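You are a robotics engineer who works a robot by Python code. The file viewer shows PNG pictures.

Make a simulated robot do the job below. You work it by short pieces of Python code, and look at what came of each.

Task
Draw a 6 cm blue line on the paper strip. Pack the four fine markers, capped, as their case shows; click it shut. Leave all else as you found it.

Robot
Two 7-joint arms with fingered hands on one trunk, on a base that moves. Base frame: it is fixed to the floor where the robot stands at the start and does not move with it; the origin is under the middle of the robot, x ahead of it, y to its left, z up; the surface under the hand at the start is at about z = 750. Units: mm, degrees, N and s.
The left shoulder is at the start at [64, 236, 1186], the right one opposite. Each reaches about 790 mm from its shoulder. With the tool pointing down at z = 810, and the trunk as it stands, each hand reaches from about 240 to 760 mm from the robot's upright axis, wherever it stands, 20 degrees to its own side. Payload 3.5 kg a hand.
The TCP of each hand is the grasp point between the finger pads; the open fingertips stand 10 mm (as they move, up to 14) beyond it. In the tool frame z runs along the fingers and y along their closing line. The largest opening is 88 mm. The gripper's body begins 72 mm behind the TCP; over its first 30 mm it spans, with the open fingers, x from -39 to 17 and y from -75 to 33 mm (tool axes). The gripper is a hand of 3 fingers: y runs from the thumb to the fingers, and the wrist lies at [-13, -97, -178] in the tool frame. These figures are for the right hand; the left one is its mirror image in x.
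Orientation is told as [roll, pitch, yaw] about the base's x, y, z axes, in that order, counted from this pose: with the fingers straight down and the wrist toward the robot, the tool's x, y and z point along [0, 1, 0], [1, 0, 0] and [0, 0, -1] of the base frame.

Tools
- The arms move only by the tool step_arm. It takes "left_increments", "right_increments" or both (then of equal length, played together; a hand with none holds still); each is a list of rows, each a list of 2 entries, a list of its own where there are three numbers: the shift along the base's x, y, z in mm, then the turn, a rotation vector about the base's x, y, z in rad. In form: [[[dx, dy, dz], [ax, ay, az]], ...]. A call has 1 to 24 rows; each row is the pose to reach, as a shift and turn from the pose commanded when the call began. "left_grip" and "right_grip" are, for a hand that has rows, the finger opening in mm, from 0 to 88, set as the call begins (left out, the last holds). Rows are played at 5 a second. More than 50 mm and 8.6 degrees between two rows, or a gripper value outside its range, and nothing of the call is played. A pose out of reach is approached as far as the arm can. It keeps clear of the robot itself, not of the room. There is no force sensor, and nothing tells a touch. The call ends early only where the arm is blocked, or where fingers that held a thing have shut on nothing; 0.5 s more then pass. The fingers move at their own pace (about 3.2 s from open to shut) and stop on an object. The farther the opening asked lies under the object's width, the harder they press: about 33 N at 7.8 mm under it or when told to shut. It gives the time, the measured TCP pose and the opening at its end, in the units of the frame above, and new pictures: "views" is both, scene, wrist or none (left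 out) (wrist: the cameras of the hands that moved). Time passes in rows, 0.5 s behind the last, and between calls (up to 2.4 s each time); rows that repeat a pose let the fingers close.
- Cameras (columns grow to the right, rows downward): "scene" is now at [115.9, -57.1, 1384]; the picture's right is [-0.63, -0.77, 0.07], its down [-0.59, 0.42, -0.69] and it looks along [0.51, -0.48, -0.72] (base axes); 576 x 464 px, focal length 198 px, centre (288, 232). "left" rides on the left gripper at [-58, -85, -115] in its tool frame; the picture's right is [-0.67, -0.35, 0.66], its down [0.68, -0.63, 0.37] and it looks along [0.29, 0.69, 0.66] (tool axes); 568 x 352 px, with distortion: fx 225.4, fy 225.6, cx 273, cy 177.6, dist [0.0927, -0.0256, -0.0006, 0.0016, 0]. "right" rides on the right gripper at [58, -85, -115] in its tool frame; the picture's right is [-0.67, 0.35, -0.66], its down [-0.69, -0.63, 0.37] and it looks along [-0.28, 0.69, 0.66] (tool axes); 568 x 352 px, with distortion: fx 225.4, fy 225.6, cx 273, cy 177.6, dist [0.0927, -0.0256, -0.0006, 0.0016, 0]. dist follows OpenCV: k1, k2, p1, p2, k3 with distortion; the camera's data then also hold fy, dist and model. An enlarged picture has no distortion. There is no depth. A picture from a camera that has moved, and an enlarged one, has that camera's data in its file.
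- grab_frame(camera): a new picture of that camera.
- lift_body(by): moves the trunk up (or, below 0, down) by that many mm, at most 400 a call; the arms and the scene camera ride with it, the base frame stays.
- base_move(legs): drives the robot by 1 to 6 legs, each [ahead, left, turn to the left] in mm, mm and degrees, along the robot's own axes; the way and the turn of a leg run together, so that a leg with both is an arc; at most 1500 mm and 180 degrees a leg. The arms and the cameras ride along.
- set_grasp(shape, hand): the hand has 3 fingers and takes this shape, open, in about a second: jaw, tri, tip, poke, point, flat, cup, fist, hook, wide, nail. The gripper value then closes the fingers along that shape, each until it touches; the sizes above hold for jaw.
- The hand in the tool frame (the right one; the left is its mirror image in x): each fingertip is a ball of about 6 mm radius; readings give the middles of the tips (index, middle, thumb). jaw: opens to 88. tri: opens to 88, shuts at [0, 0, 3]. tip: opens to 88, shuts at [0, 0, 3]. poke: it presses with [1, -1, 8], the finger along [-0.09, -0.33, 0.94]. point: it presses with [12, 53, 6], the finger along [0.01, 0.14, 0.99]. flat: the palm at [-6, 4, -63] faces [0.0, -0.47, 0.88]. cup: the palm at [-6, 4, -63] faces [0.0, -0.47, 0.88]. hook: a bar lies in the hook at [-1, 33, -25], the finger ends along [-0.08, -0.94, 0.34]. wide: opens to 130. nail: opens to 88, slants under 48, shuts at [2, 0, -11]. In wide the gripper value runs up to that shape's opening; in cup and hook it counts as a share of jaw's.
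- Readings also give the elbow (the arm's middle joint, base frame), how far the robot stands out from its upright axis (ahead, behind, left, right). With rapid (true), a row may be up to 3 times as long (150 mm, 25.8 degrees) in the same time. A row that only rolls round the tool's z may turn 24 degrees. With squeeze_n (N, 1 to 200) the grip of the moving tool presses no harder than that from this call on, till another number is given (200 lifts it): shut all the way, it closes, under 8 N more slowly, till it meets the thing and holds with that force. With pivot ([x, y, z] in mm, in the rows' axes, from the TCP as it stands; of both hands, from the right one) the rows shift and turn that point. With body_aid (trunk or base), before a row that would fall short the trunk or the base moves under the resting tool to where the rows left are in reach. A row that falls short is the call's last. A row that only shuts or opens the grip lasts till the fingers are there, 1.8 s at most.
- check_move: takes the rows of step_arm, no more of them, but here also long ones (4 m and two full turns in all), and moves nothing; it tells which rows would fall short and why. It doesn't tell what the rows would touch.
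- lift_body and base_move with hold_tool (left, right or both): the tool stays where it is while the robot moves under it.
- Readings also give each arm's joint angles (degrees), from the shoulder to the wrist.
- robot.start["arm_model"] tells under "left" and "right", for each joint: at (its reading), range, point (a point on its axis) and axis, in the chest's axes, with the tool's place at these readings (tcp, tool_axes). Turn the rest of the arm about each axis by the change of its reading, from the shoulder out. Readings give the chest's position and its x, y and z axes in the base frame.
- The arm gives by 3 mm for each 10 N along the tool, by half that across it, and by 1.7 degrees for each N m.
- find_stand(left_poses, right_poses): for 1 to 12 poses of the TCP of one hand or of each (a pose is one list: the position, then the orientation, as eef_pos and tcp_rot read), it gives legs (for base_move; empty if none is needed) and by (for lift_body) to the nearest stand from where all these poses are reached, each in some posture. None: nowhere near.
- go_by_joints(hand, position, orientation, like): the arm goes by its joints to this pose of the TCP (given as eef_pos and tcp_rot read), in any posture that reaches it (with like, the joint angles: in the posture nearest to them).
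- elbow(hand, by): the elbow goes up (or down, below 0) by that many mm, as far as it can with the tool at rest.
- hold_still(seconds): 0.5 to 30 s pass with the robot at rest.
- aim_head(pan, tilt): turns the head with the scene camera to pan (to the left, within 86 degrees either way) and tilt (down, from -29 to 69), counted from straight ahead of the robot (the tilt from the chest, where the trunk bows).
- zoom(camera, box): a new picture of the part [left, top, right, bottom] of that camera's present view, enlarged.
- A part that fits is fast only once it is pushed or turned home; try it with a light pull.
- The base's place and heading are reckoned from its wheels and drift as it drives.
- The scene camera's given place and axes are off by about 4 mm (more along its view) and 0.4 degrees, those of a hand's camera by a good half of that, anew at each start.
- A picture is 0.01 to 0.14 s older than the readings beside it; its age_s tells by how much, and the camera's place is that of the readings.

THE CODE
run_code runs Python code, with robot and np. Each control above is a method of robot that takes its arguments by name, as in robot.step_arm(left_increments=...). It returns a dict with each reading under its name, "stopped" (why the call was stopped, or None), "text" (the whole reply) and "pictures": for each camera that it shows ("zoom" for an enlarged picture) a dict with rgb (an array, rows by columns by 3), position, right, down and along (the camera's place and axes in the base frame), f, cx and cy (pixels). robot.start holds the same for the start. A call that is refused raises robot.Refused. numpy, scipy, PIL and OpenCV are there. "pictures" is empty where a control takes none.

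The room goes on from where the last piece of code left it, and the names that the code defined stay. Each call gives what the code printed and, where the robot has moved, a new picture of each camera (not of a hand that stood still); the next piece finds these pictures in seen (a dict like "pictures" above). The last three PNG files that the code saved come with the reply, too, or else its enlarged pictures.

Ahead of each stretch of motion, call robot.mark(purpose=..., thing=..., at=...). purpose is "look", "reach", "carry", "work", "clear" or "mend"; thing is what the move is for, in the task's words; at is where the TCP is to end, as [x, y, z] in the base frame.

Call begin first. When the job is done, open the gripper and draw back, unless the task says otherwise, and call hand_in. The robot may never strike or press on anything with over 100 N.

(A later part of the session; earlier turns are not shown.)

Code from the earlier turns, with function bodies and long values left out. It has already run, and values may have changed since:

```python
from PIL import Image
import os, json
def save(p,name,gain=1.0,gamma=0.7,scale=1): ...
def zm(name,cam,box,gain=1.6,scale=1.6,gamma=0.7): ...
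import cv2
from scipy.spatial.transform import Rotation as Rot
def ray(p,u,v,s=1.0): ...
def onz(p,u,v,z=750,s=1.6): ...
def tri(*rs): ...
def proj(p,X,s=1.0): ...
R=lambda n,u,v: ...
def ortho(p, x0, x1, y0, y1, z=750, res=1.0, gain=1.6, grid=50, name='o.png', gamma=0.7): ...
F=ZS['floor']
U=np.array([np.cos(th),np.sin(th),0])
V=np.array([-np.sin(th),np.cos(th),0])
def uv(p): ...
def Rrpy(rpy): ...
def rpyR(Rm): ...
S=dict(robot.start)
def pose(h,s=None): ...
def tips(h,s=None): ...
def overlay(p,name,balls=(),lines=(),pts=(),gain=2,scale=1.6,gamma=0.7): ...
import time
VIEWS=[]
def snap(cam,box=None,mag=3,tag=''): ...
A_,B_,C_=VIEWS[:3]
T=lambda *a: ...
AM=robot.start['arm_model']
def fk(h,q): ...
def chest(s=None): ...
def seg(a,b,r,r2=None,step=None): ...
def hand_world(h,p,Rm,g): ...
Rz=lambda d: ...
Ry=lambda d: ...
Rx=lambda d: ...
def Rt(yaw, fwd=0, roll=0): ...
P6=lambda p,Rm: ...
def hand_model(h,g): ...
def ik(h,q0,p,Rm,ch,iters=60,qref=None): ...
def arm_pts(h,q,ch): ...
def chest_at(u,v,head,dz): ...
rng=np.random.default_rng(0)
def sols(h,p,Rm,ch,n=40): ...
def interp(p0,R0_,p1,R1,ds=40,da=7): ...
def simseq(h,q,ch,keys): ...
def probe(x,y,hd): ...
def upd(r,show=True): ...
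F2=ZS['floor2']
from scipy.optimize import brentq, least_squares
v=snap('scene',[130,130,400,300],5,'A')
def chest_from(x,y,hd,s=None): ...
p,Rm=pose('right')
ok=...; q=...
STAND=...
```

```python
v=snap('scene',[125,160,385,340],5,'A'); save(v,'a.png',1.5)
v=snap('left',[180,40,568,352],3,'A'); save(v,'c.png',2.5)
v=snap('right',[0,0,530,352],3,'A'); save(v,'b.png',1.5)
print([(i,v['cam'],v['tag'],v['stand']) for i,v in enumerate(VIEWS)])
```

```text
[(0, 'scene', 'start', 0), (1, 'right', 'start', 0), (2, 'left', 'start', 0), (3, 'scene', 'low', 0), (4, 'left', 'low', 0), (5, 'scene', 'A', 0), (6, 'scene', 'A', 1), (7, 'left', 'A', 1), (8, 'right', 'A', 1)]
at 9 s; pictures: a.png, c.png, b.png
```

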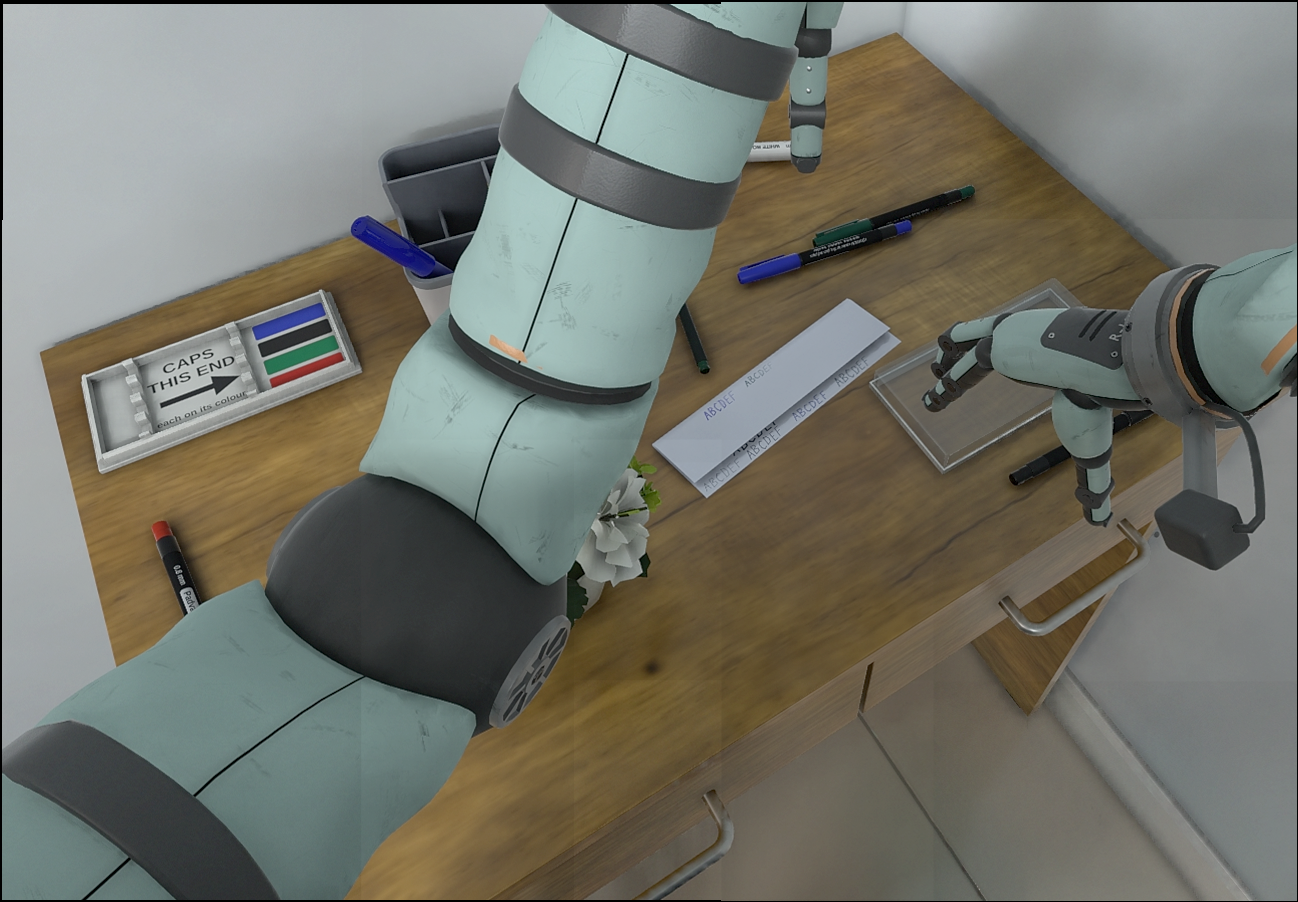

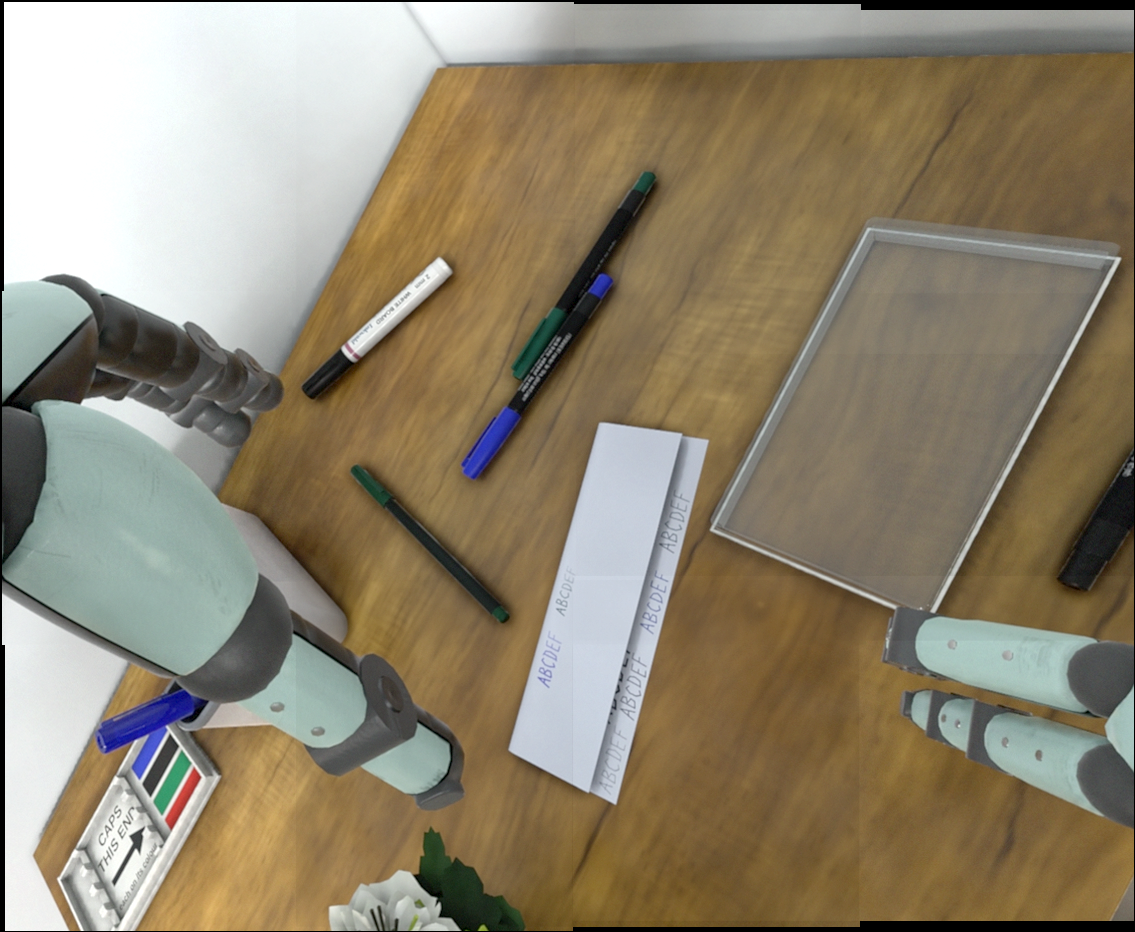

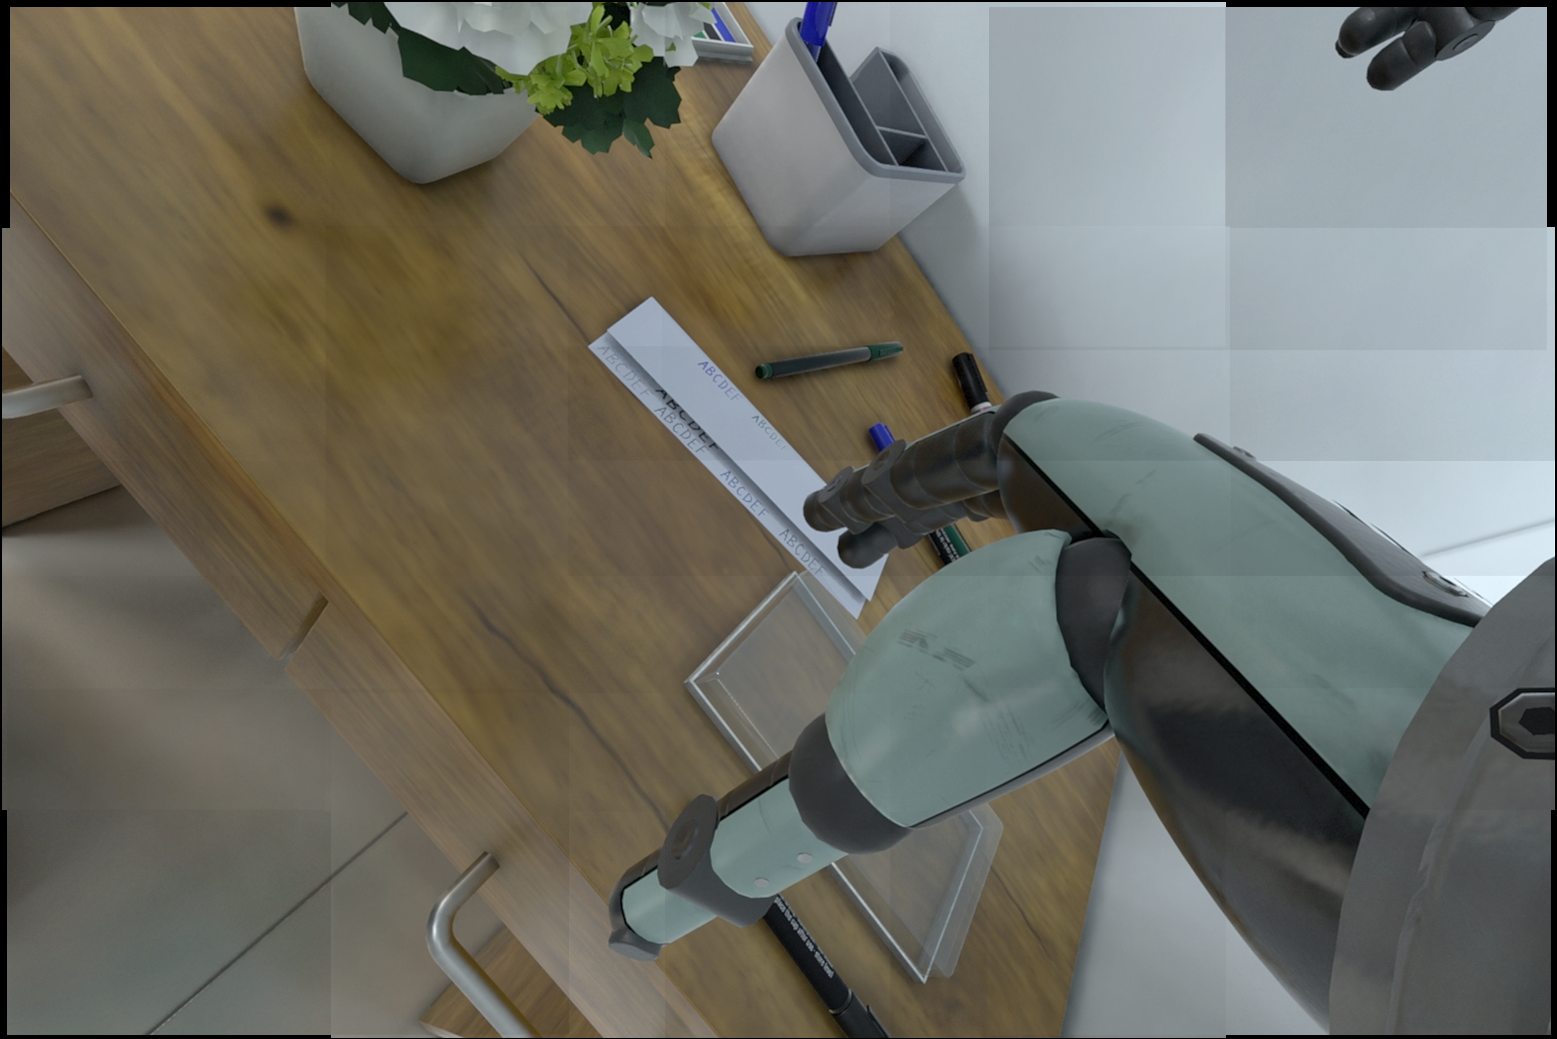

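```python
RES=0.8; GX=np.arange(930,270,-RES); GY=np.arange(10,-830,-RES); GYY,GXX=np.meshgrid(GY,GX)
ZT=750.0
def wood_ortho(v):
    P=np.c_[GXX.ravel(),GYY.ravel(),np.full(GXX.size,ZT)]
    depth=((P-v['position'])@v['along']).reshape(GXX.shape)
    q=proj(v,P).reshape(*GXX.shape,2).astype(np.float32)-0.5
    src=cv2.GaussianBlur(v['rgb'].astype(np.float32),(0,0),0.8)
    im=cv2.remap(src,q[...,0],q[...,1],cv2.INTER_LINEAR)
    b=cv2.GaussianBlur(im,(0,0),1.0)+1e-3
    m=(b[...,0]>1.12*b[...,1])&(b[...,0]<1.75*b[...,1])&(b[...,1]>1.3*b[...,2])&(b[...,0]>12)&(depth>20)
    uu=GXX*U[0]+GYY*U[1]; vv=GXX*V[0]+GYY*V[1]
    m=cv2.morphologyEx(m.astype(np.uint8),cv2.MORPH_CLOSE,np.ones((5,5),np.uint8))
    m=m&(uu>440)&(uu<890)&(vv<75)&(vv>-615)
    m=cv2.erode(m.astype(np.uint8),np.ones((9,9),np.uint8)).astype(np.float32)
    g=np.log(im[...,0]+im[...,1]+2)
    bl=lambda s:cv2.GaussianBlur(g*m,(0,0),s)/(cv2.GaussianBlur(m,(0,0),s)+1e-6)
    v['hp']=((bl(1.0)-bl(6))*m).astype(np.float32); v['m']=m
    v['used']={k:np.array(v[k]).copy() for k in ('position','right','down','along','f','cx','cy')}
def match_pair(i,j,sr=20,hw=24,step=30,thr=0.72):
    a,b=VIEWS[i],VIEWS[j]; out=[]
    both=cv2.boxFilter(a['m']*b['m'],-1,(2*hw+1,2*hw+1))
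    for r in range(hw+sr,len(GX)-hw-sr,step):
        for c in range(hw+sr,len(GY)-hw-sr,step):
            if both[r,c]<0.93: continue
            t=a['hp'][r-hw:r+hw+1,c-hw:c+hw+1]; s=b['hp'][r-hw-sr:r+hw+sr+1,c-hw-sr:c+hw+sr+1]
            n=cv2.matchTemplate(s,t,cv2.TM_CCOEFF_NORMED); k=np.unravel_index(n.argmax(),n.shape)
            if n[k]<thr or min(k)<2 or max(k)>2*sr-2: continue
            w=n[k[0]-1:k[0]+2,k[1]-1:k[1]+2].astype(float)
            g=np.array([w[2,1]-w[0,1],w[1,2]-w[1,0]])/2
            H=-np.array([[w[2,1]+w[0,1]-2*w[1,1],(w[2,2]+w[0,0]-w[0,2]-w[2,0])/4],[0,w[1,2]+w[1,0]-2*w[1,1]]]); H[1,0]=H[0,1]
            ev,E=np.linalg.eigh(H)
            if ev[0]<=0.003: continue
            d=np.linalg.solve(H,g)
            if np.abs(d).max()>1.5: continue
            d=d+np.array(k)-sr
            Xa=np.array([GX[r],GY[c],ZT]); Xb=Xa-np.r_[d*RES,0]
            sig=np.sqrt((1-n[k])/ev/25*RES**2+0.1**2)
            out.append((proj(a['used'],Xa)[0],proj(b['used'],Xb)[0],(E/sig).T))
    return out
MATCH={}; PTS=[]; TIEPTS=[]
def do_match(idx=None,sr=20):
    for v in VIEWS:
        if v.get('skip'): continue
        wood_ortho(v)
    ok=[i for i,v in enumerate(VIEWS) if not v.get('skip')]
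    for j in ok:
        for i in ok:
            if i>=j or (idx is not None and i not in idx and j not in idx): continue
            m=match_pair(i,j,sr)
            if len(m)>60: m=[m[k] for k in rng.choice(len(m),60,replace=False)]
            if len(m)>=2: MATCH[(i,j)]=[np.array([x[k] for x in m]) for k in range(3)]
            else: MATCH.pop((i,j),None)
CAMS=['scene','left','right']; CAL={c:np.zeros(6) for c in CAMS}
def apply_cal(raw,cam,d=None):
    d=CAL[cam] if d is None else d
    Rc=np.c_[raw['right'],raw['down'],raw['along']]
    return raw['position']+Rc@d[:3], Rc@cv2.Rodrigues(np.radians(d[3:]))[0]
def BA(verbose=True):
    global ZT,STOFF,SLOPE
    nv=len(VIEWS); st=sorted({v['stand'] for v in VIEWS}-{STAND})
    sg=np.r_[[3,3,5,.35,.35,.35],[2,2,3,.22,.22,.22]*2,[5,.001,.001],[6,6,1]*len(st),np.concatenate([[.3,.3,.3,.1,.1,.06] if v['cam']=='scene' else [.35,.35,.35,.07,.07,.07] for v in VIEWS])]
    def cams(x):
        x=x*sg; out=[]
        for i,v in enumerate(VIEWS):
            k=CAMS.index(v['cam']); o=21+3*len(st)+6*i
            p,Rc=apply_cal(v['raw'],v['cam'],x[6*k:6*k+6]+x[o:o+6]); pl,Rl=p,Rc
            if v['stand']!=STAND:
                s=x[21+3*st.index(v['stand']):][:3]; Rs=Rz(s[2]); c0=np.array([500,-400,0]); p=Rs@(p-c0)+c0+np.r_[s[:2],0]; Rc=Rs@Rc
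            out.append((p,Rc,pl,Rl))
        return out,x
    def dirs(v,px): return np.c_[(px[:,0]-v['cx'])/v['f'],(px[:,1]-v['cy'])/v['f'],np.ones(len(px))]
    def res(x):
        C,xx=cams(x); n=np.array([-xx[19],-xx[20],1]); d0=n@np.array([550,-450,750+xx[18]]); r=[]
        def bp(i,px):
            d=dirs(VIEWS[i],px)@C[i][1].T; return (C[i][0]+d*((d0-C[i][0]@n)/(d@n))[:,None])[:,:2]
        for (i,j),(a,b,W) in MATCH.items():
            e=np.einsum('nij,nj->ni',W,bp(i,a)-bp(j,b)); m=(e**2).sum(1,keepdims=True)+1e-9
            r.append((0.6*e*np.sqrt(np.log1p(m/ROB**2)*ROB**2/m)).ravel())
        for i,px,X,s in PTS:
            Xc=C[i][3].T@(X-C[i][2]); d=dirs(VIEWS[i],np.array([px]))[0]; r.append(np.cross(Xc,d/np.linalg.norm(d))/s)
        for obs,s in TIEPTS:
            rs=[]
            for i,px in obs:
                d=C[i][1]@dirs(VIEWS[i],np.array([px],float))[0]; rs.append((C[i][0],d/np.linalg.norm(d)))
            X=tri(*rs)[0]
            r+=[np.cross(X-o,d)/s for o,d in rs]
        return np.concatenate(r+[x])
    x=np.zeros(len(sg))
    for ROB in (20,1.5):
        sol=least_squares(res,x,max_nfev=12); x=sol.x
    C,xx=cams(x); sd=np.sqrt(np.diag(np.linalg.inv(sol.jac.T@sol.jac)))*sg
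    for k,c in enumerate(CAMS):
        CAL[c]=xx[6*k:6*k+6]
        if verbose: print(c,np.array2string(CAL[c],precision=2),np.array2string(sd[6*k:6*k+6],precision=2))
    ZT=750+xx[18]; SLOPE=xx[19:21]
    STOFF={s:xx[21+3*k:24+3*k] for k,s in enumerate(st)}
    print('ZT',round(ZT,2),'+-',round(sd[18],2),'slope permille',xx[19:21]*1000,'stands',STOFF,'rms',np.sqrt((sol.fun**2).mean()).round(2),'view noise rms',np.sqrt((x[21+3*len(st):]**2).mean()).round(2))
    for v,(p,Rc,_,_) in zip(VIEWS,C): v.update(position=p,right=Rc[:,0],down=Rc[:,1],along=Rc[:,2])
t=time.time(); do_match(sr=24); print({k:len(m[0]) for k,m in MATCH.items()},time.time()-t)
BA(); print(time.time()-t)
do_match(sr=6); print({k:len(m[0]) for k,m in MATCH.items()}); BA()
```

```text
{(0, 1): 44, (0, 2): 59, (1, 2): 12, (0, 3): 60, (1, 3): 42, (2, 3): 59, (0, 4): 56, (1, 4): 8, (2, 4): 60, (3, 4): 56, (0, 5): 60, (1, 5): 37, (2, 5): 60, (3, 5): 60, (4, 5): 58, (0, 6): 60, (1, 6): 34, (2, 6): 7, (3, 6): 60, (4, 6): 7, (5, 6): 38, (0, 7): 60, (1, 7): 29, (2, 7): 17, (3, 7): 60, (4, 7): 11, (5, 7): 29, (6, 7): 58, (0, 8): 45, (1, 8): 60, (2, 8): 12, (3, 8): 44, (4, 8): 8, (5, 8): 38, (6, 8): 33, (7, 8): 29} 2.4233198165893555
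scene [-0.68  2.95 -2.11 -0.3   0.05  0.01] [0.59 1.12 1.11 0.07 0.09 0.09]
left [ 1.15 -0.43 -3.72 -0.09 -0.11 -0.11] [1.11 1.12 1.14 0.08 0.07 0.09]
right [ 1.4  -0.01  4.25 -0.03 -0.11  0.07] [1.08 0.92 1.22 0.09 0.07 0.09]
ZT 749.41 +- 1.54 slope permille [ 0.3 -0.1] stands {0: array([-1.2, -2.4, -0.4])} rms 0.34 view noise rms 0.49
6.067249059677124
{(0, 1): 51, (0, 2): 60, (1, 2): 12, (0, 3): 60, (1, 3): 48, (2, 3): 60, (0, 4): 60, (1, 4): 7, (2, 4): 60, (3, 4): 60, (0, 5): 60, (1, 5): 39, (2, 5): 60, (3, 5): 60, (4, 5): 60, (0, 6): 60, (1, 6): 38, (2, 6): 12, (3, 6): 60, (4, 6): 12, (5, 6): 42, (0, 7): 60, (1, 7): 36, (2, 7): 15, (3, 7): 60, (4, 7): 12, (5, 7): 32, (6, 7): 60, (0, 8): 50, (1, 8): 60, (2, 8): 12, (3, 8): 47, (4, 8): 7, (5, 8): 40, (6, 8): 35, (7, 8): 34}
scene [-0.63  3.05 -2.2  -0.27  0.05  0.01] [0.59 1.11 1.1  0.07 0.09 0.09]
left [ 1.09 -0.52 -3.94 -0.07 -0.12 -0.11] [1.11 1.11 1.13 0.08 0.07 0.09]
right [ 1.6   0.1   4.24 -0.02 -0.1   0.08] [1.08 0.91 1.21 0.09 0.07 0.09]
ZT 749.47 +- 1.53 slope permille [ 0.1 -0.1] stands {0: array([-1.2, -2.4, -0.4])} rms 0.33 view noise rms 0.47
at 9 s; pictures: none, as the robot has not moved
```

```python
def crop(v,c,half,px=False):
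    q=np.array(c,float) if px else proj(v,c)[0]
    hx,hy=(half,half) if np.isscalar(half) else half
    x0,y0=int(q[0]-hx),int(q[1]-hy)
    o={k:v[k] for k in ('position','right','down','along','f')}
    o['rgb']=cv2.warpAffine(v['rgb'],np.array([[1,0,-x0],[0,1,-y0]],float),(2*hx,2*hy)); o['cx']=v['cx']-x0; o['cy']=v['cy']-y0; o['org']=(x0,y0)
    return o
def sheet(names,out,cols=3):
    ims=[Image.open(n).copy() for n in names]; w=max(i.width for i in ims); h=max(i.height for i in ims)
    Sx=Image.new('RGB',(w*cols,h*((len(ims)+cols-1)//cols)))
    for k,i in enumerate(ims): Sx.paste(i,(k%cols*w,k//cols*h))
    for n in names: os.remove(n)
    Sx.save(out)
ns=[]
for k,(vi,h,ix) in enumerate([(8,'right',[0,1]),(8,'right',[2]),(8,'left',[0,1]),(7,'left',[0,1]),(7,'left',[2]),(6,'right',[0,1])]):
    c=crop(VIEWS[vi],tips(h)[ix].mean(0),60); print(c['org'])
    overlay(c,f't{k}.png',balls=[(t,6) for t in tips(h)],scale=4,gain=2.5); ns.append(f't{k}.png')
sheet(ns,'a.png')
```

```text
(771, 459)
(574, 836)
(1319, -21)
(181, 354)
(358, 709)
(878, 338)
at 9 s; pictures: a.png
```

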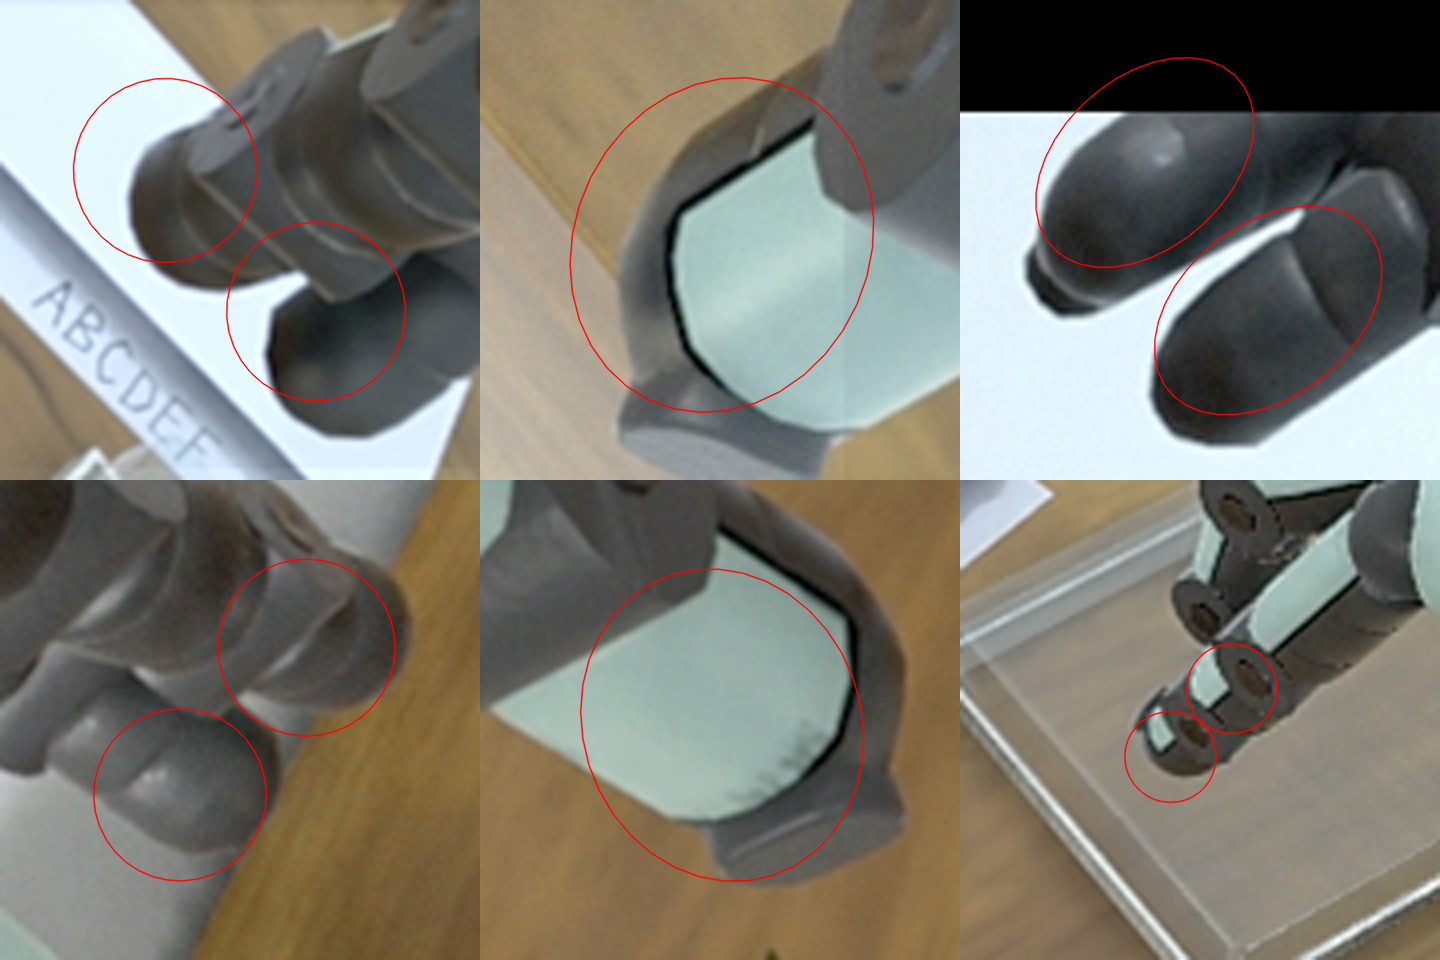

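```python
tR,tL=tips('right'),tips('left')
o=lambda org,x,y:(org[0]+x/4,org[1]+y/4)
PTS[:]=[(8,o((771,459),215,205),tR[0],.6),(8,o((771,459),352,353),tR[1],.6),(8,o((574,836),287,290),tR[2],1.),
 (7,o((181,354),326,145),tL[0],.6),(7,o((181,354),196,289),tL[1],.6),(7,o((358,709),285,216),tL[2],1.),
 (6,o((878,338),225,253),tR[0],1.)]
q=proj(VIEWS[8],tL[:2]); print(q, o((1319,-21),185,162),o((1319,-21),308,310))
for k in range(2): PTS.append((8,(q[k,0]-0.3,q[k,1]+8),tL[k],1.2))
BA()
ns=[]
for k,(vi,h,ix) in enumerate([(8,'right',[0,1]),(8,'right',[2]),(8,'left',[0,1]),(7,'left',[0,1]),(7,'left',[2]),(6,'right',[0,1])]):
    c=crop(VIEWS[vi],tips(h)[ix].mean(0),60)
    overlay(c,f't{k}.png',balls=[(t,6) for t in tips(h)],scale=3,gain=2.5); ns.append(f't{k}.png')
sheet(ns,'a.png')
ortho(VIEWS[7],545,645,-710,-470,z=ZT+6,res=0.2,gain=3,grid=10,name='t0.png');ortho(VIEWS[6],545,645,-710,-470,z=ZT+6,res=0.2,gain=2,grid=10,name='t1.png')
sheet(['t0.png','t1.png'],'b.png',1)
```

```text
[[1395.5   57.1]
 [1364.7   20.1]] (1365.25, 19.5) (1396.0, 56.5)
scene [-1.66  3.96 -2.44 -0.28 -0.06 -0.03] [0.47 0.51 0.64 0.06 0.07 0.07]
left [ 0.18  1.21 -3.29 -0.15 -0.19 -0.16] [0.43 0.41 0.62 0.07 0.06 0.07]
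right [ 0.14 -1.36  4.44  0.07 -0.15  0.06] [0.38 0.41 0.7  0.07 0.07 0.07]
ZT 749.04 +- 0.7 slope permille [0.4 0.8] stands {0: array([-0.9, -2.4, -0.4])} rms 0.34 view noise rms 0.57
at 9 s; pictures: a.png, b.png
```

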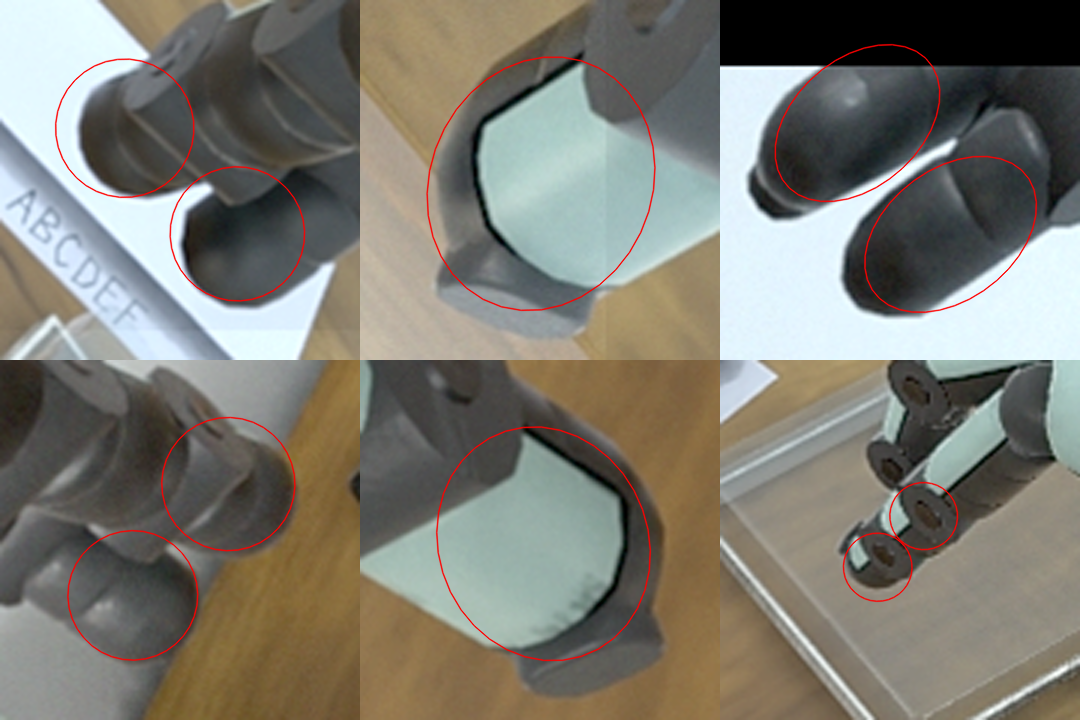

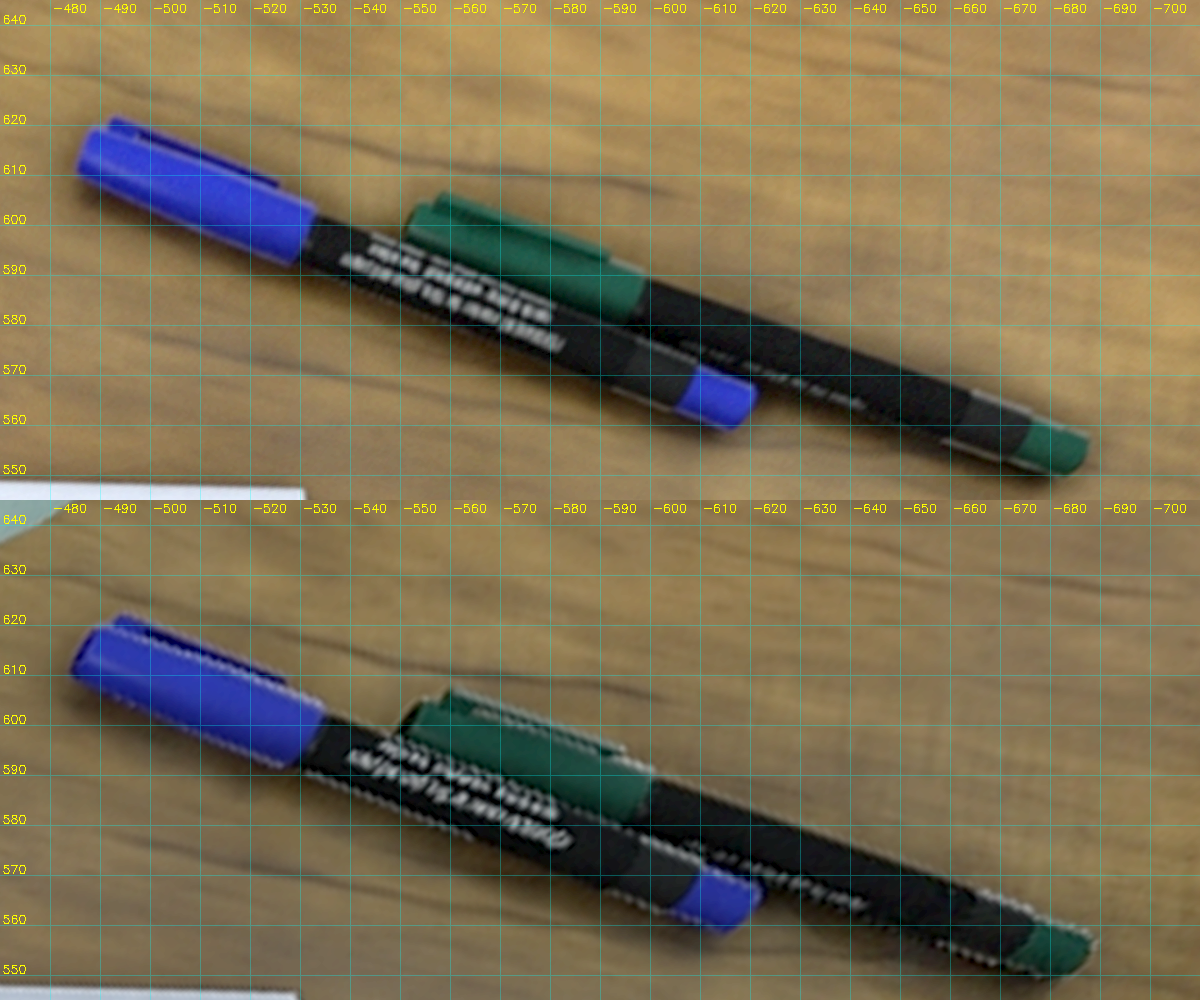

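```python
from scipy.spatial import cKDTree
g=np.stack(np.meshgrid(np.arange(420,640,5),np.arange(-360,-140,5),np.arange(755,980,5),indexing='ij'),-1).reshape(-1,3).astype(float)
occ=np.ones(len(g),bool)
for v in VIEWS:
    b=cv2.GaussianBlur(v['rgb'].astype(np.float32),(0,0),1.5)+1e-3
    m=((b[...,0]>1.12*b[...,1])&(b[...,0]<1.75*b[...,1])&(b[...,1]>1.25*b[...,2])&(b[...,0]>10)).astype(np.uint8)
    m=cv2.morphologyEx(m,cv2.MORPH_OPEN,np.ones((5,5),np.uint8))
    q=proj(v,g).astype(int); ins=(q[:,0]>=0)&(q[:,1]>=0)&(q[:,0]<m.shape[1])&(q[:,1]<m.shape[0])&((g-v['position'])@v['along']>10)
    fr=np.zeros(len(g),bool); fr[ins]=m[q[ins,1],q[ins,0]]>0; occ&=~fr
PL=g[occ]
for z in range(760,980,20):
    s=PL[PL[:,2]==z]
    if len(s): print(z,s.min(0)[:2],s.max(0)[:2],len(s))
print('top flower',T((A_,418,312),(C_,680,520),(VIEWS[5],1080,417)))
print('front flower',T((A_,395,385),(C_,668,652),(VIEWS[5],1032,493)))
print('right flower',T((A_,468,372),(VIEWS[5],1117,505),(VIEWS[6],612,517)))
print('pen top',T((A_,310,156),(C_,327,270),(VIEWS[6],358,226),(VIEWS[7],104,737)))
print('holder',T((A_,447,188),(C_,570,215),(B_,880,178)),T((A_,424,105),(C_,466,100),(B_,962,181)),T((A_,326,113),(C_,308,188),(B_,880,55)))
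print('leaf',T((B_,652,162),(VIEWS[7],431,827)))
v7,v6,v8=VIEWS[7],VIEWS[6],VIEWS[8]
for n,a,b,c in [('lowFL',(616,804),(707,498),(588,346)),('lowFR',(708,440),(901,342),(859,619)),('upFL',(589,791),(696,485),(607,329)),('upFR',(682,433),(890,329),(870,600)),('BL',(509,750),(653,444),(652,297)),('BR',(600,423),(848,298),None)]:
    print(n,T((v7,*a),(v6,*b),*([(v8,*c)] if c else [])))
```

```text
760 [ 490. -360.] [ 595. -205.] 231
780 [ 480. -360.] [ 595. -190.] 295
800 [ 470. -360.] [ 585. -180.] 360
820 [ 460. -310.] [ 575. -180.] 411
840 [ 450. -335.] [ 635. -180.] 441
860 [ 435. -335.] [ 635. -185.] 463
880 [ 420. -335.] [ 635. -180.] 471
900 [ 420. -360.] [ 635. -175.] 462
920 [ 420. -360.] [ 635. -170.] 421
940 [ 420. -325.] [ 635. -170.] 341
960 [ 420. -360.] [ 635. -165.] 303
top flower (array([ 510.7, -253.2,  898.8]), [3.0, 1.4, 2.2])
front flower (array([ 483.1, -219.6,  874.7]), [0.9, 1.4, 0.6])
right flower (array([ 470.5, -267.3,  868.2]), [1.3, 1.6, 0.5])
pen top (array([ 721.3, -284.9,  873.9]), [0.3, 0.3, 0.8, 0.6])
holder (array([ 673.7, -381.8,  827.6]), [2.0, 1.4, 2.5]) (array([ 777.7, -423.9,  831.5]), [2.1, 1.6, 0.7]) (array([ 810.1, -337.5,  834. ]), [5.5, 5.0, 10.5])
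leaf (array([ 562.5, -310.2,  797.4]), [0.3, 0.3])
lowFL (array([ 499.6, -348. ,  749.5]), [0.2, 0.1, 0.2])
lowFR (array([ 495.1, -530.2,  750. ]), [0.1, 0.7, 0.6])
upFL (array([ 510.5, -348.4,  753.7]), [0.8, 1.1, 0.8])
upFR (array([ 506.6, -530.5,  753.9]), [0.6, 0.4, 0.5])
BL (array([ 552.8, -349.5,  751.1]), [0.2, 0.3, 0.3])
BR (array([ 547.7, -531.2,  752.7]), [0.1, 0.1])
at 9 s; pictures: none, as the robot has not moved
```

```python
PL=g[occ]; PL=PL[(np.linalg.norm((PL-[517,-252,835])/[78,85,85],axis=1)<1)|((PL[:,2]<830)&(np.linalg.norm(PL[:,:2]-[527,-250],axis=1)<75))]
PLT=cKDTree(PL)
HOLD=np.array([uv(np.array(p)) for p in [(672,-382,830),(778,-424,832),(805,-333,834),(704,-297,830)]]); print(HOLD)
HPEN=np.array(seg([721,-285,874],[712,-312,825],8))
def env_clear(B):
    c=B[:,:3]; r=B[:,3]; u=c@U; v=c@V; z=c[:,2]
    box=lambda lo,hi:np.linalg.norm(np.maximum(0,np.maximum(np.array(lo)-np.c_[u,v,z],np.c_[u,v,z]-np.array(hi))),axis=1)-r
    return dict(plant=(PLT.query(c)[0]-r).min(),holder=min(box([735,-252,750],[860,-140,836]).min(),sph(B,HPEN)),rwall=(v+645-r).min(),bwall=(903-u-r).min(),desk=box([420,-635,640],[900,90,ZT])[r>8.9].min())
def sph(A,B): return (np.linalg.norm(A[:,None,:3]-B[None,:,:3],axis=2)-A[:,None,3]-B[None,:,3]).min()
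def arm_model(h,q,ch):
    s,e,w=arm_pts(h,q,ch)
    return np.array(seg(s+(e-s)*0.3,e,55,62)+seg(e,e+(w-e)*0.35,66,47)+seg(e+(w-e)*0.35,w,45,45))
def mkpath(keys,blend=0.5):
    # dense path through keys (p,R) with rounded corners
    P=[np.array(k[0],float) for k in keys]; Rr=[k[1] for k in keys]
    def lerp(a,b,t): return (a[0]+(b[0]-a[0])*t, Rot.from_rotvec(Rot.from_matrix(b[1]@a[1].T).as_rotvec()*t).as_matrix()@a[1])
    K=list(zip(P,Rr)); out=[K[0]]; cur=K[0]
    for i in range(1,len(K)-1):
        bl=keys[i][2] if len(keys[i])>2 else 1e9
        a=lerp(K[i],K[i-1],min(blend,bl/(np.linalg.norm(P[i]-P[i-1])+1e-6))); b=lerp(K[i],K[i+1],min(blend,bl/(np.linalg.norm(P[i]-P[i+1])+1e-6)))
        out+=[lerp(cur,a,t) for t in np.linspace(0,1,9)[1:]]
        out+=[lerp(lerp(a,K[i],t),lerp(K[i],b,t),t) for t in np.linspace(0,1,13)[1:]]; cur=b
    out+=[lerp(cur,K[-1],t) for t in np.linspace(0,1,9)[1:]]
    return out,lerp
def timed(keys,v=36,w=7.4,n=None,ramp=(2,3)):
    D,lerp=mkpath(keys)
    ds=np.array([max(np.linalg.norm(b[0]-a[0])/v,np.degrees(Rot.from_matrix(b[1]@a[1].T).magnitude())/w) for a,b in zip(D[:-1],D[1:])])+1e-9
    s=np.r_[0,np.cumsum(ds)]
    def prof(n):
        i=np.arange(n); return np.minimum(1,np.minimum((i+1)/(ramp[0]+1),(n-i)/(ramp[1]+1)))
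    m=1
    while prof(m).sum()<s[-1]: m+=1
    n=max(m,n or 0); pr=np.cumsum(prof(n)); pr=pr/pr[-1]*s[-1]
    out=[]
    for x in pr:
        k=min(max(np.searchsorted(s,x)-1,0),len(ds)-1); out.append(lerp(D[k],D[k+1],min(1,(x-s[k])/ds[k])))
    return out
HS=('left','right')
def state(): return dict(q={h:np.array(S[h+'_joint angles']) for h in HS},P={h:pose(h) for h in HS},g={h:S[h+'_gripper_width'] for h in HS},ch=chest())
def plan(st,left=None,right=None,n=None,**kw):
    K={h:[st['P'][h]]+list(k) for h,k in (('left',left),('right',right)) if k}
    n=max([len(timed(k,**kw)) for k in K.values()]+[n or 0])
    return {h:timed(k,n=n,**kw) for h,k in K.items()}
def sim(st,rows,name='',gl=None,gr=None,quiet=False):
    st=dict(q=dict(st['q']),P=dict(st['P']),g=dict(st['g']),ch=st['ch']); n=len(next(iter(rows.values())))
    g0=dict(st['g']); g1={'left':g0['left'] if gl is None else gl,'right':g0['right'] if gr is None else gr}
    mins={h:{} for h in HS}; hh=1e9; em={h:0 for h in HS}; dq={h:0 for h in HS}
    for i in range(n):
        B={}
        for h in HS:
            st['g'][h]=g0[h]+np.clip(g1[h]-g0[h],-5.5*(i+1),5.5*(i+1))
            if h in rows:
                st['P'][h]=rows[h][i]; q,e=ik(h,st['q'][h],*rows[h][i],st['ch']); em[h]=max(em[h],e); dq[h]=max(dq[h],np.abs(q-st['q'][h]).max()); st['q'][h]=q
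            B[h]=np.r_[hand_world(h,*st['P'][h],st['g'][h]),arm_model(h,st['q'][h],st['ch'])]
            for k,x in env_clear(B[h]).items(): mins[h][k]=min(mins[h].get(k,1e9),x)
        hh=min(hh,sph(B['left'],B['right']))
    st['g']=g1; st['mins']=mins; st['hh']=hh; st['err']=em
    if not quiet:
        print(f'== {name}: {n} rows, hand-hand {hh:.0f}')
        for h in rows: print(f'  {h} err {em[h]:.1f} dq {dq[h]:.0f} q',st['q'][h].round(0),'elb',arm_pts(h,st['q'][h],st['ch'])[1].round(0),{k:round(x) for k,x in mins[h].items() if x<80})
    return st
def incs(rows,ref): return [[list(map(float,p-ref[0])),list(map(float,Rot.from_matrix(Rm@ref[1].T).as_rotvec()))] for p,Rm in rows]
CMD={h:pose(h) for h in HS}
def brief(hs=HS):
    for h in hs:
        p,Rm=pose(h); print(h,S[h+'_eef_pos'],S[h+'_tcp_rot'],'w',S[h+'_gripper_width'],'off',p-CMD[h][0],np.degrees(Rot.from_matrix(Rm@CMD[h][1].T).as_rotvec()),'\n   tips',S[h+'_fingertips'],'q',S[h+'_joint angles'],'elb',S[h+'_elbow'])
def run(rows,gl=None,gr=None,**kw):
    a={h+'_increments':incs(r,CMD[h]) for h,r in rows.items()}
    if gl is not None: a['left_grip']=gl
    if gr is not None: a['right_grip']=gr
    r=upd(robot.step_arm(**a,**kw),False)
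    for h in rows: CMD[h]=rows[h][-1]
    known=('clock','left_','right_','trunk','robot x','stands','chest','head')
    ex=[l for l in r['text'].split('\n') if not l.startswith(known)]
    if ex: print('NOTE',ex)
    brief(list(rows)); return r
def chk(rows):
    t=robot.check_move(**{h+'_increments':incs(r,CMD[h]) for h,r in rows.items()})['text']; print(t.split('\n')[0] if t.startswith('every') else t); return t.startswith('every')
def cstate():
    st=state(); st['P']=dict(CMD); return st

capend=np.array([615,-487,ZT+5.6]); Rb=Rt(-21.5); pb=capend-21*Rb[:,0]
for psi,hp,fR,fL in [(70,[420,-450,960],20,20),(60,[420,-440,960],30,10),(75,[400,-440,940],30,10)]:
    print('#####',psi,hp)
    RR=Rt(psi,fR); RL=Rt(psi-180,fL); hp=np.array(hp,float); lp=hp-56*RR[:,0]
    st=cstate()
    st=sim(st,plan(st,left=[(lp-70*RL[:,2]+[0,30,0],RL)],right=[(pb+[-40,0,70],Rb),(pb+[0,0,30],Rb)]),'pre',34,30)
    st=sim(st,plan(st,right=[(pb+[0,0,60],Rb),(hp,RR)]),'up',34,11)
    st=sim(st,plan(st,left=[(lp,RL)]),'take',11,11)
```

```text
[[ 737.5 -231.4  830. ]
 [ 850.  -250.   832. ]
 [ 857.2 -155.4  834. ]
 [ 750.9 -141.5  830. ]]
##### 70 [420, -450, 960]
== pre: 13 rows, hand-hand -3
  left err 0.1 dq 9 q [  66.    2.   -9.   97.   87. -111.   20.] elb [503. -97. 940.] {'plant': 32}
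  right err 187.3 dq 13 q [-66. 147.  59. 107.  38. -23. 104.] elb [  91. -546. 1201.] {'rwall': 62, 'desk': 52}
== up: 16 rows, hand-hand 11
  right err 181.5 dq 43 q [-66. 144.  76. 100. 164. -55. -63.] elb [  76. -546. 1209.] {'rwall': 61, 'desk': 63}
== take: 5 rows, hand-hand 11
  left err 0.1 dq 5 q [ 63.  -5. -11.  85.  74. -98.   4.] elb [ 468. -110.  923.] {'plant': 21}
##### 60 [420, -440, 960]
== pre: 14 rows, hand-hand -10
  left err 0.1 dq 8 q [  76.   -2.   -6.   84.   96. -127.   19.] elb [ 493. -133.  980.] {'plant': 36}
  right err 187.3 dq 12 q [-66. 147.  59. 107.  38. -23. 104.] elb [  91. -546. 1201.] {'rwall': 62, 'desk': 52}
== up: 15 rows, hand-hand 0
  right err 181.5 dq 81 q [-66. 139.  74. 108. 164. -40. -63.] elb [  51. -550. 1209.] {'rwall': 52, 'desk': 63}
== take: 5 rows, hand-hand 8
  left err 0.2 dq 5 q [  72.   -8.   -6.   74.   81. -114.    2.] elb [ 462. -140.  959.] {'plant': 26}
##### 75 [400, -440, 940]
== pre: 12 rows, hand-hand -15
  left err 0.1 dq 8 q [  68.   -2.  -13.   99.   85. -125.   35.] elb [ 485. -114.  944.] {'plant': 28}
  right err 187.3 dq 13 q [-66. 147.  59. 107.  38. -23. 104.] elb [  91. -546. 1201.] {'rwall': 63, 'desk': 52}
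== up: 17 rows, hand-hand 11
  right err 181.6 dq 71 q [-66. 140.  73. 107. 164. -50. -69.] elb [  59. -549. 1209.] {'rwall': 55, 'desk': 63}
== take: 5 rows, hand-hand 12
  left err 0.2 dq 5 q [  63.   -7.  -15.   89.   69. -109.   18.] elb [ 456. -114.  920.] {'plant': 21}
at 9 s; pictures: none, as the robot has not moved
```

```python
def flat(r):
    o,d=r; d=np.r_[d[:2],0]; return np.r_[o[:2],0],d/np.linalg.norm(d)
print('wall corner',uv(tri(flat(ray(v7,430,38)),flat(ray(v6,905,15)),flat(ray(A_,750,35)))[0]), 'desk BR',uv(onz(v7,438,68,ZT,1)),uv(onz(v7,1130,52,ZT,1)),'BL',uv(onz(v6,40,352,ZT,1)))
print('skirt',[uv(onz(v6,*a,z,1)) for a,z in (((1042,705),0),((1200,898),0),((1068,672),80),((1252,898),80))])
def simj(st,h,q1,name=''):
    st=dict(q=dict(st['q']),P=dict(st['P']),g=dict(st['g']),ch=st['ch']); q0=st['q'][h]; c,Rc=st['ch']; o=[x for x in HS if x!=h][0]
    Bo=np.r_[hand_world(o,*st['P'][o],st['g'][o]),arm_model(o,st['q'][o],st['ch'])]; mins={}; hh=1e9; path=[]
    for t in np.linspace(0,1,21):
        q=q0+(q1-q0)*t; p,Rm,_,_=fk(h,q); p=Rc@p+c; Rm=Rc@Rm; path.append(p)
        B=np.r_[hand_world(h,p,Rm,st['g'][h]),arm_model(h,q,st['ch'])]; hh=min(hh,sph(B,Bo))
        for k,x in env_clear(B).items(): mins[k]=min(mins.get(k,1e9),x)
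    st['q'][h]=q1; st['P'][h]=(p,Rm); path=np.array(path)
    print(name,q1.round(0),'elb',arm_pts(h,q1,st['ch'])[1].round(0),'hh',round(hh),{k:round(x) for k,x in mins.items() if x<80},'mid',path[10].round(0),'len',np.linalg.norm(np.diff(path,axis=0),axis=1).sum().round(0),'zmin',path[:,2].min().round(0))
    return st
st=cstate()
L=sols('right',pb+[-10,0,60],Rb,st['ch'],60)
L=[q for q in L if q[5]<0]; L.sort(key=lambda q:arm_pts('right',q,st['ch'])[1][2])
for q in L: simj(st,'right',q)
```

```text
wall corner [ 915.2 -660.6    0. ] desk BR [ 894.2 -634.9  749. ] [ 517.6 -630.1  749. ] BL [905.9  86.6 749. ]
skirt [array([ 443.2, -626.7,    0. ]), array([ 169.3, -629.7,    0. ]), array([ 445.8, -649.9,   80. ]), array([ 143.6, -645.6,   80. ])]
 [ 57.  -5.  10.  73.  25. -94.  22.] elb [ 260. -361.  897.] hh -2 {'rwall': -224, 'desk': 44} mid [ 128. -865. 1000.] len 1344.0 zmin 771.0
 [ 57.  -6.  11.  73.  24. -93.  22.] elb [ 262. -357.  898.] hh -2 {'rwall': -226, 'desk': 44} mid [ 125. -867. 1003.] len 1354.0 zmin 771.0
 [ 57.  -7.  12.  73.  23. -93.  21.] elb [ 264. -353.  898.] hh -2 {'rwall': -228, 'desk': 43} mid [ 122. -868. 1006.] len 1367.0 zmin 771.0
 [ 56.   5.  -5.  73.  36. -93.  33.] elb [ 243. -402.  899.] hh -2 {'rwall': -199, 'desk': 49} mid [ 159. -848.  970.] len 1230.0 zmin 775.0
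 [ 56.   6.  -6.  73.  37. -93.  34.] elb [ 241. -406.  900.] hh -2 {'rwall': -197, 'desk': 49} mid [ 161. -846.  968.] len 1220.0 zmin 776.0
 [ 56.   6.  -7.  73.  38. -92.  34.] elb [ 240. -409.  901.] hh -2 {'rwall': -196, 'desk': 50} mid [ 163. -846.  967.] len 1215.0 zmin 776.0
 [ 58. -12.  20.  73.  17. -92.  15.] elb [ 273. -334.  903.] hh -2 {'rwall': -240, 'desk': 42} mid [ 105. -876. 1025.] len 1432.0 zmin 770.0
 [ 57.  10. -12.  73.  42. -91.  38.] elb [ 235. -424.  906.] hh -2 {'rwall': -187, 'desk': 52} mid [ 173. -839.  958.] len 1178.0 zmin 778.0
 [ 59. -13.  23.  73.  15. -92.  13.] elb [ 277. -327.  906.] hh -2 {'rwall': -244, 'desk': 42} mid [  98. -878. 1033.] len 1458.0 zmin 770.0
 [ 60. -15.  26.  73.  12. -91.  10.] elb [ 282. -318.  910.] hh -2 {'rwall': -249, 'desk': 42} mid [  88. -881. 1045.] len 1495.0 zmin 770.0
 [ 58.  16. -20.  73.  47. -89.  43.] elb [ 227. -447.  917.] hh -2 {'rwall': -172, 'desk': 55} mid [ 188. -828.  947.] len 1123.0 zmin 781.0
 [ 62. -18.  32.  74.   8. -90.   6.] elb [ 289. -306.  917.] hh -2 {'rwall': -257, 'desk': 42} mid [  73. -885. 1062.] len 1550.0 zmin 770.0
 [ 62. -18.  32.  74.   8. -90.   6.] elb [ 289. -306.  917.] hh -2 {'rwall': -257, 'desk': 42} mid [  73. -885. 1062.] len 1550.0 zmin 770.0
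 [ 58.  16. -20.  73.  47. -89.  43.] elb [ 227. -448.  917.] hh -2 {'rwall': -172, 'desk': 55} mid [ 188. -828.  946.] len 1122.0 zmin 781.0
 [ 59.  18. -24.  73.  50. -88.  45.] elb [ 225. -457.  923.] hh -2 {'rwall': -166, 'desk': 57} mid [ 194. -824.  942.] len 1101.0 zmin 782.0
 [ 60.  20. -26.  73.  51. -86.  47.] elb [ 223. -464.  929.] hh -2 {'rwall': -162, 'desk': 58} mid [ 199. -820.  939.] len 1084.0 zmin 783.0
 [ 66. -23.  42.  74.   1. -87.  -0.] elb [ 300. -289.  930.] hh -2 {'rwall': -269, 'desk': 42} mid [  47. -889. 1092.] len 1645.0 zmin 771.0
 [ 66. -23.  43.  74.   1. -87.  -1.] elb [ 301. -288.  932.] hh -2 {'rwall': -270, 'desk': 43} mid [  45. -890. 1095.] len 1654.0 zmin 772.0
 [ 61.  21. -28.  73.  52. -86.  48.] elb [ 222. -469.  933.] hh -2 {'rwall': -158, 'desk': 59} mid [ 202. -818.  936.] len 1073.0 zmin 784.0
 [ 62.  23. -31.  73.  54. -85.  49.] elb [ 221. -475.  938.] hh -2 {'rwall': -155, 'desk': 60} mid [ 206. -815.  933.] len 1059.0 zmin 785.0
 [ 63.  25. -36.  74.  56. -82.  51.] elb [ 219. -485.  948.] hh -2 {'rwall': -148, 'desk': 61} mid [ 213. -809.  928.] len 1034.0 zmin 786.0
 [ 64.  26. -37.  74.  57. -81.  52.] elb [ 218. -489.  952.] hh -2 {'rwall': -145, 'desk': 61} mid [ 215. -807.  926.] len 1026.0 zmin 787.0
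 [ 66.  28. -41.  74.  59. -79.  54.] elb [ 217. -496.  962.] hh -2 {'rwall': -140, 'desk': 62} mid [ 221. -802.  922.] len 1007.0 zmin 788.0
 [ 66.  29. -43.  74.  60. -78.  55.] elb [ 217. -500.  967.] hh -2 {'rwall': -137, 'desk': 62} mid [ 223. -800.  920.] len 998.0 zmin 788.0
 [ 70.  33. -50.  74.  63. -75.  57.] elb [ 217. -511.  985.] hh -2 {'rwall': -127, 'desk': 62} mid [ 232. -791.  913.] len 967.0 zmin 790.0
 [ 70.  33. -52.  74.  63. -74.  58.] elb [ 217. -513.  989.] hh -2 {'rwall': -125, 'desk': 62} mid [ 234. -790.  912.] len 960.0 zmin 790.0
 [ 82.  39. -74.  74.  71. -61.  65.] elb [ 224. -530. 1047.] hh -2 {'rwall': -101, 'desk': 58} mid [ 256. -765.  889.] len 887.0 zmin 789.0
 [ 100.   39. -106.   74.   78.  -41.   72.] elb [ 250. -518. 1124.] hh -2 {'rwall': -71, 'desk': 33} mid [ 287. -723.  850.] len 819.0 zmin 771.0
 [ 118.   28. -140.   74.   87.  -16.   79.] elb [ 293. -459. 1188.] hh -2 {'rwall': -35, 'desk': -10} mid [ 329. -645.  791.] len 840.0 zmin 727.0
 [ 120.   24. -147.   74.   90.  -10.   79.] elb [ 303. -443. 1195.] hh -15 {'plant': 72, 'rwall': -28, 'desk': -11} mid [ 338. -624.  778.] len 860.0 zmin 715.0
 [ 120.   24. -147.   74.   90.  -10.   79.] elb [ 303. -443. 1195.] hh -15 {'plant': 72, 'rwall': -28, 'desk': -11} mid [ 338. -624.  778.] len 860.0 zmin 715.0
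at 9 s; pictures: none, as the robot has not moved
```

```python
def selfmotion(h,q,p,Rm,ch,sign,n=80,step=3):
    q=np.array(q,float); out=[]; prev=None; rg=np.array(AM[h]['range'])
    for i in range(n):
        pp,RR,P,AX=fk(h,q); J=np.r_[np.cross(AX,pp-P).T/200,AX.T]; nv=np.linalg.svd(J)[2][-1]
        if prev is None:
            if (arm_pts(h,q+nv,ch)[1][2]-arm_pts(h,q,ch)[1][2])*sign<0: nv=-nv
        elif nv@prev<0: nv=-nv
        prev=nv; qn=q+nv*step
        if (qn<rg[:,0]-.5).any() or (qn>rg[:,1]+.5).any(): break
        q,e=ik(h,qn,p,Rm,ch); out.append(q)
    return out
st=cstate()
for h,sg_ in (('right',-1),('left',1)):
    L=selfmotion(h,st['q'][h],*st['P'][h],st['ch'],sg_,n=120)
    for q in L[::6]+L[-1:]: e=arm_pts(h,q,st['ch'])[1]; print(h,q.round(0),e.round(0),round(e@V))
```

```text
right [-57. 140.  52. 130.  56. -32.  78.] [  50. -544. 1225.] -521
right [-65. 137.  61. 130.  60. -36.  73.] [  39. -552. 1206.] -531
at 9 s; pictures: none, as the robot has not moved
```

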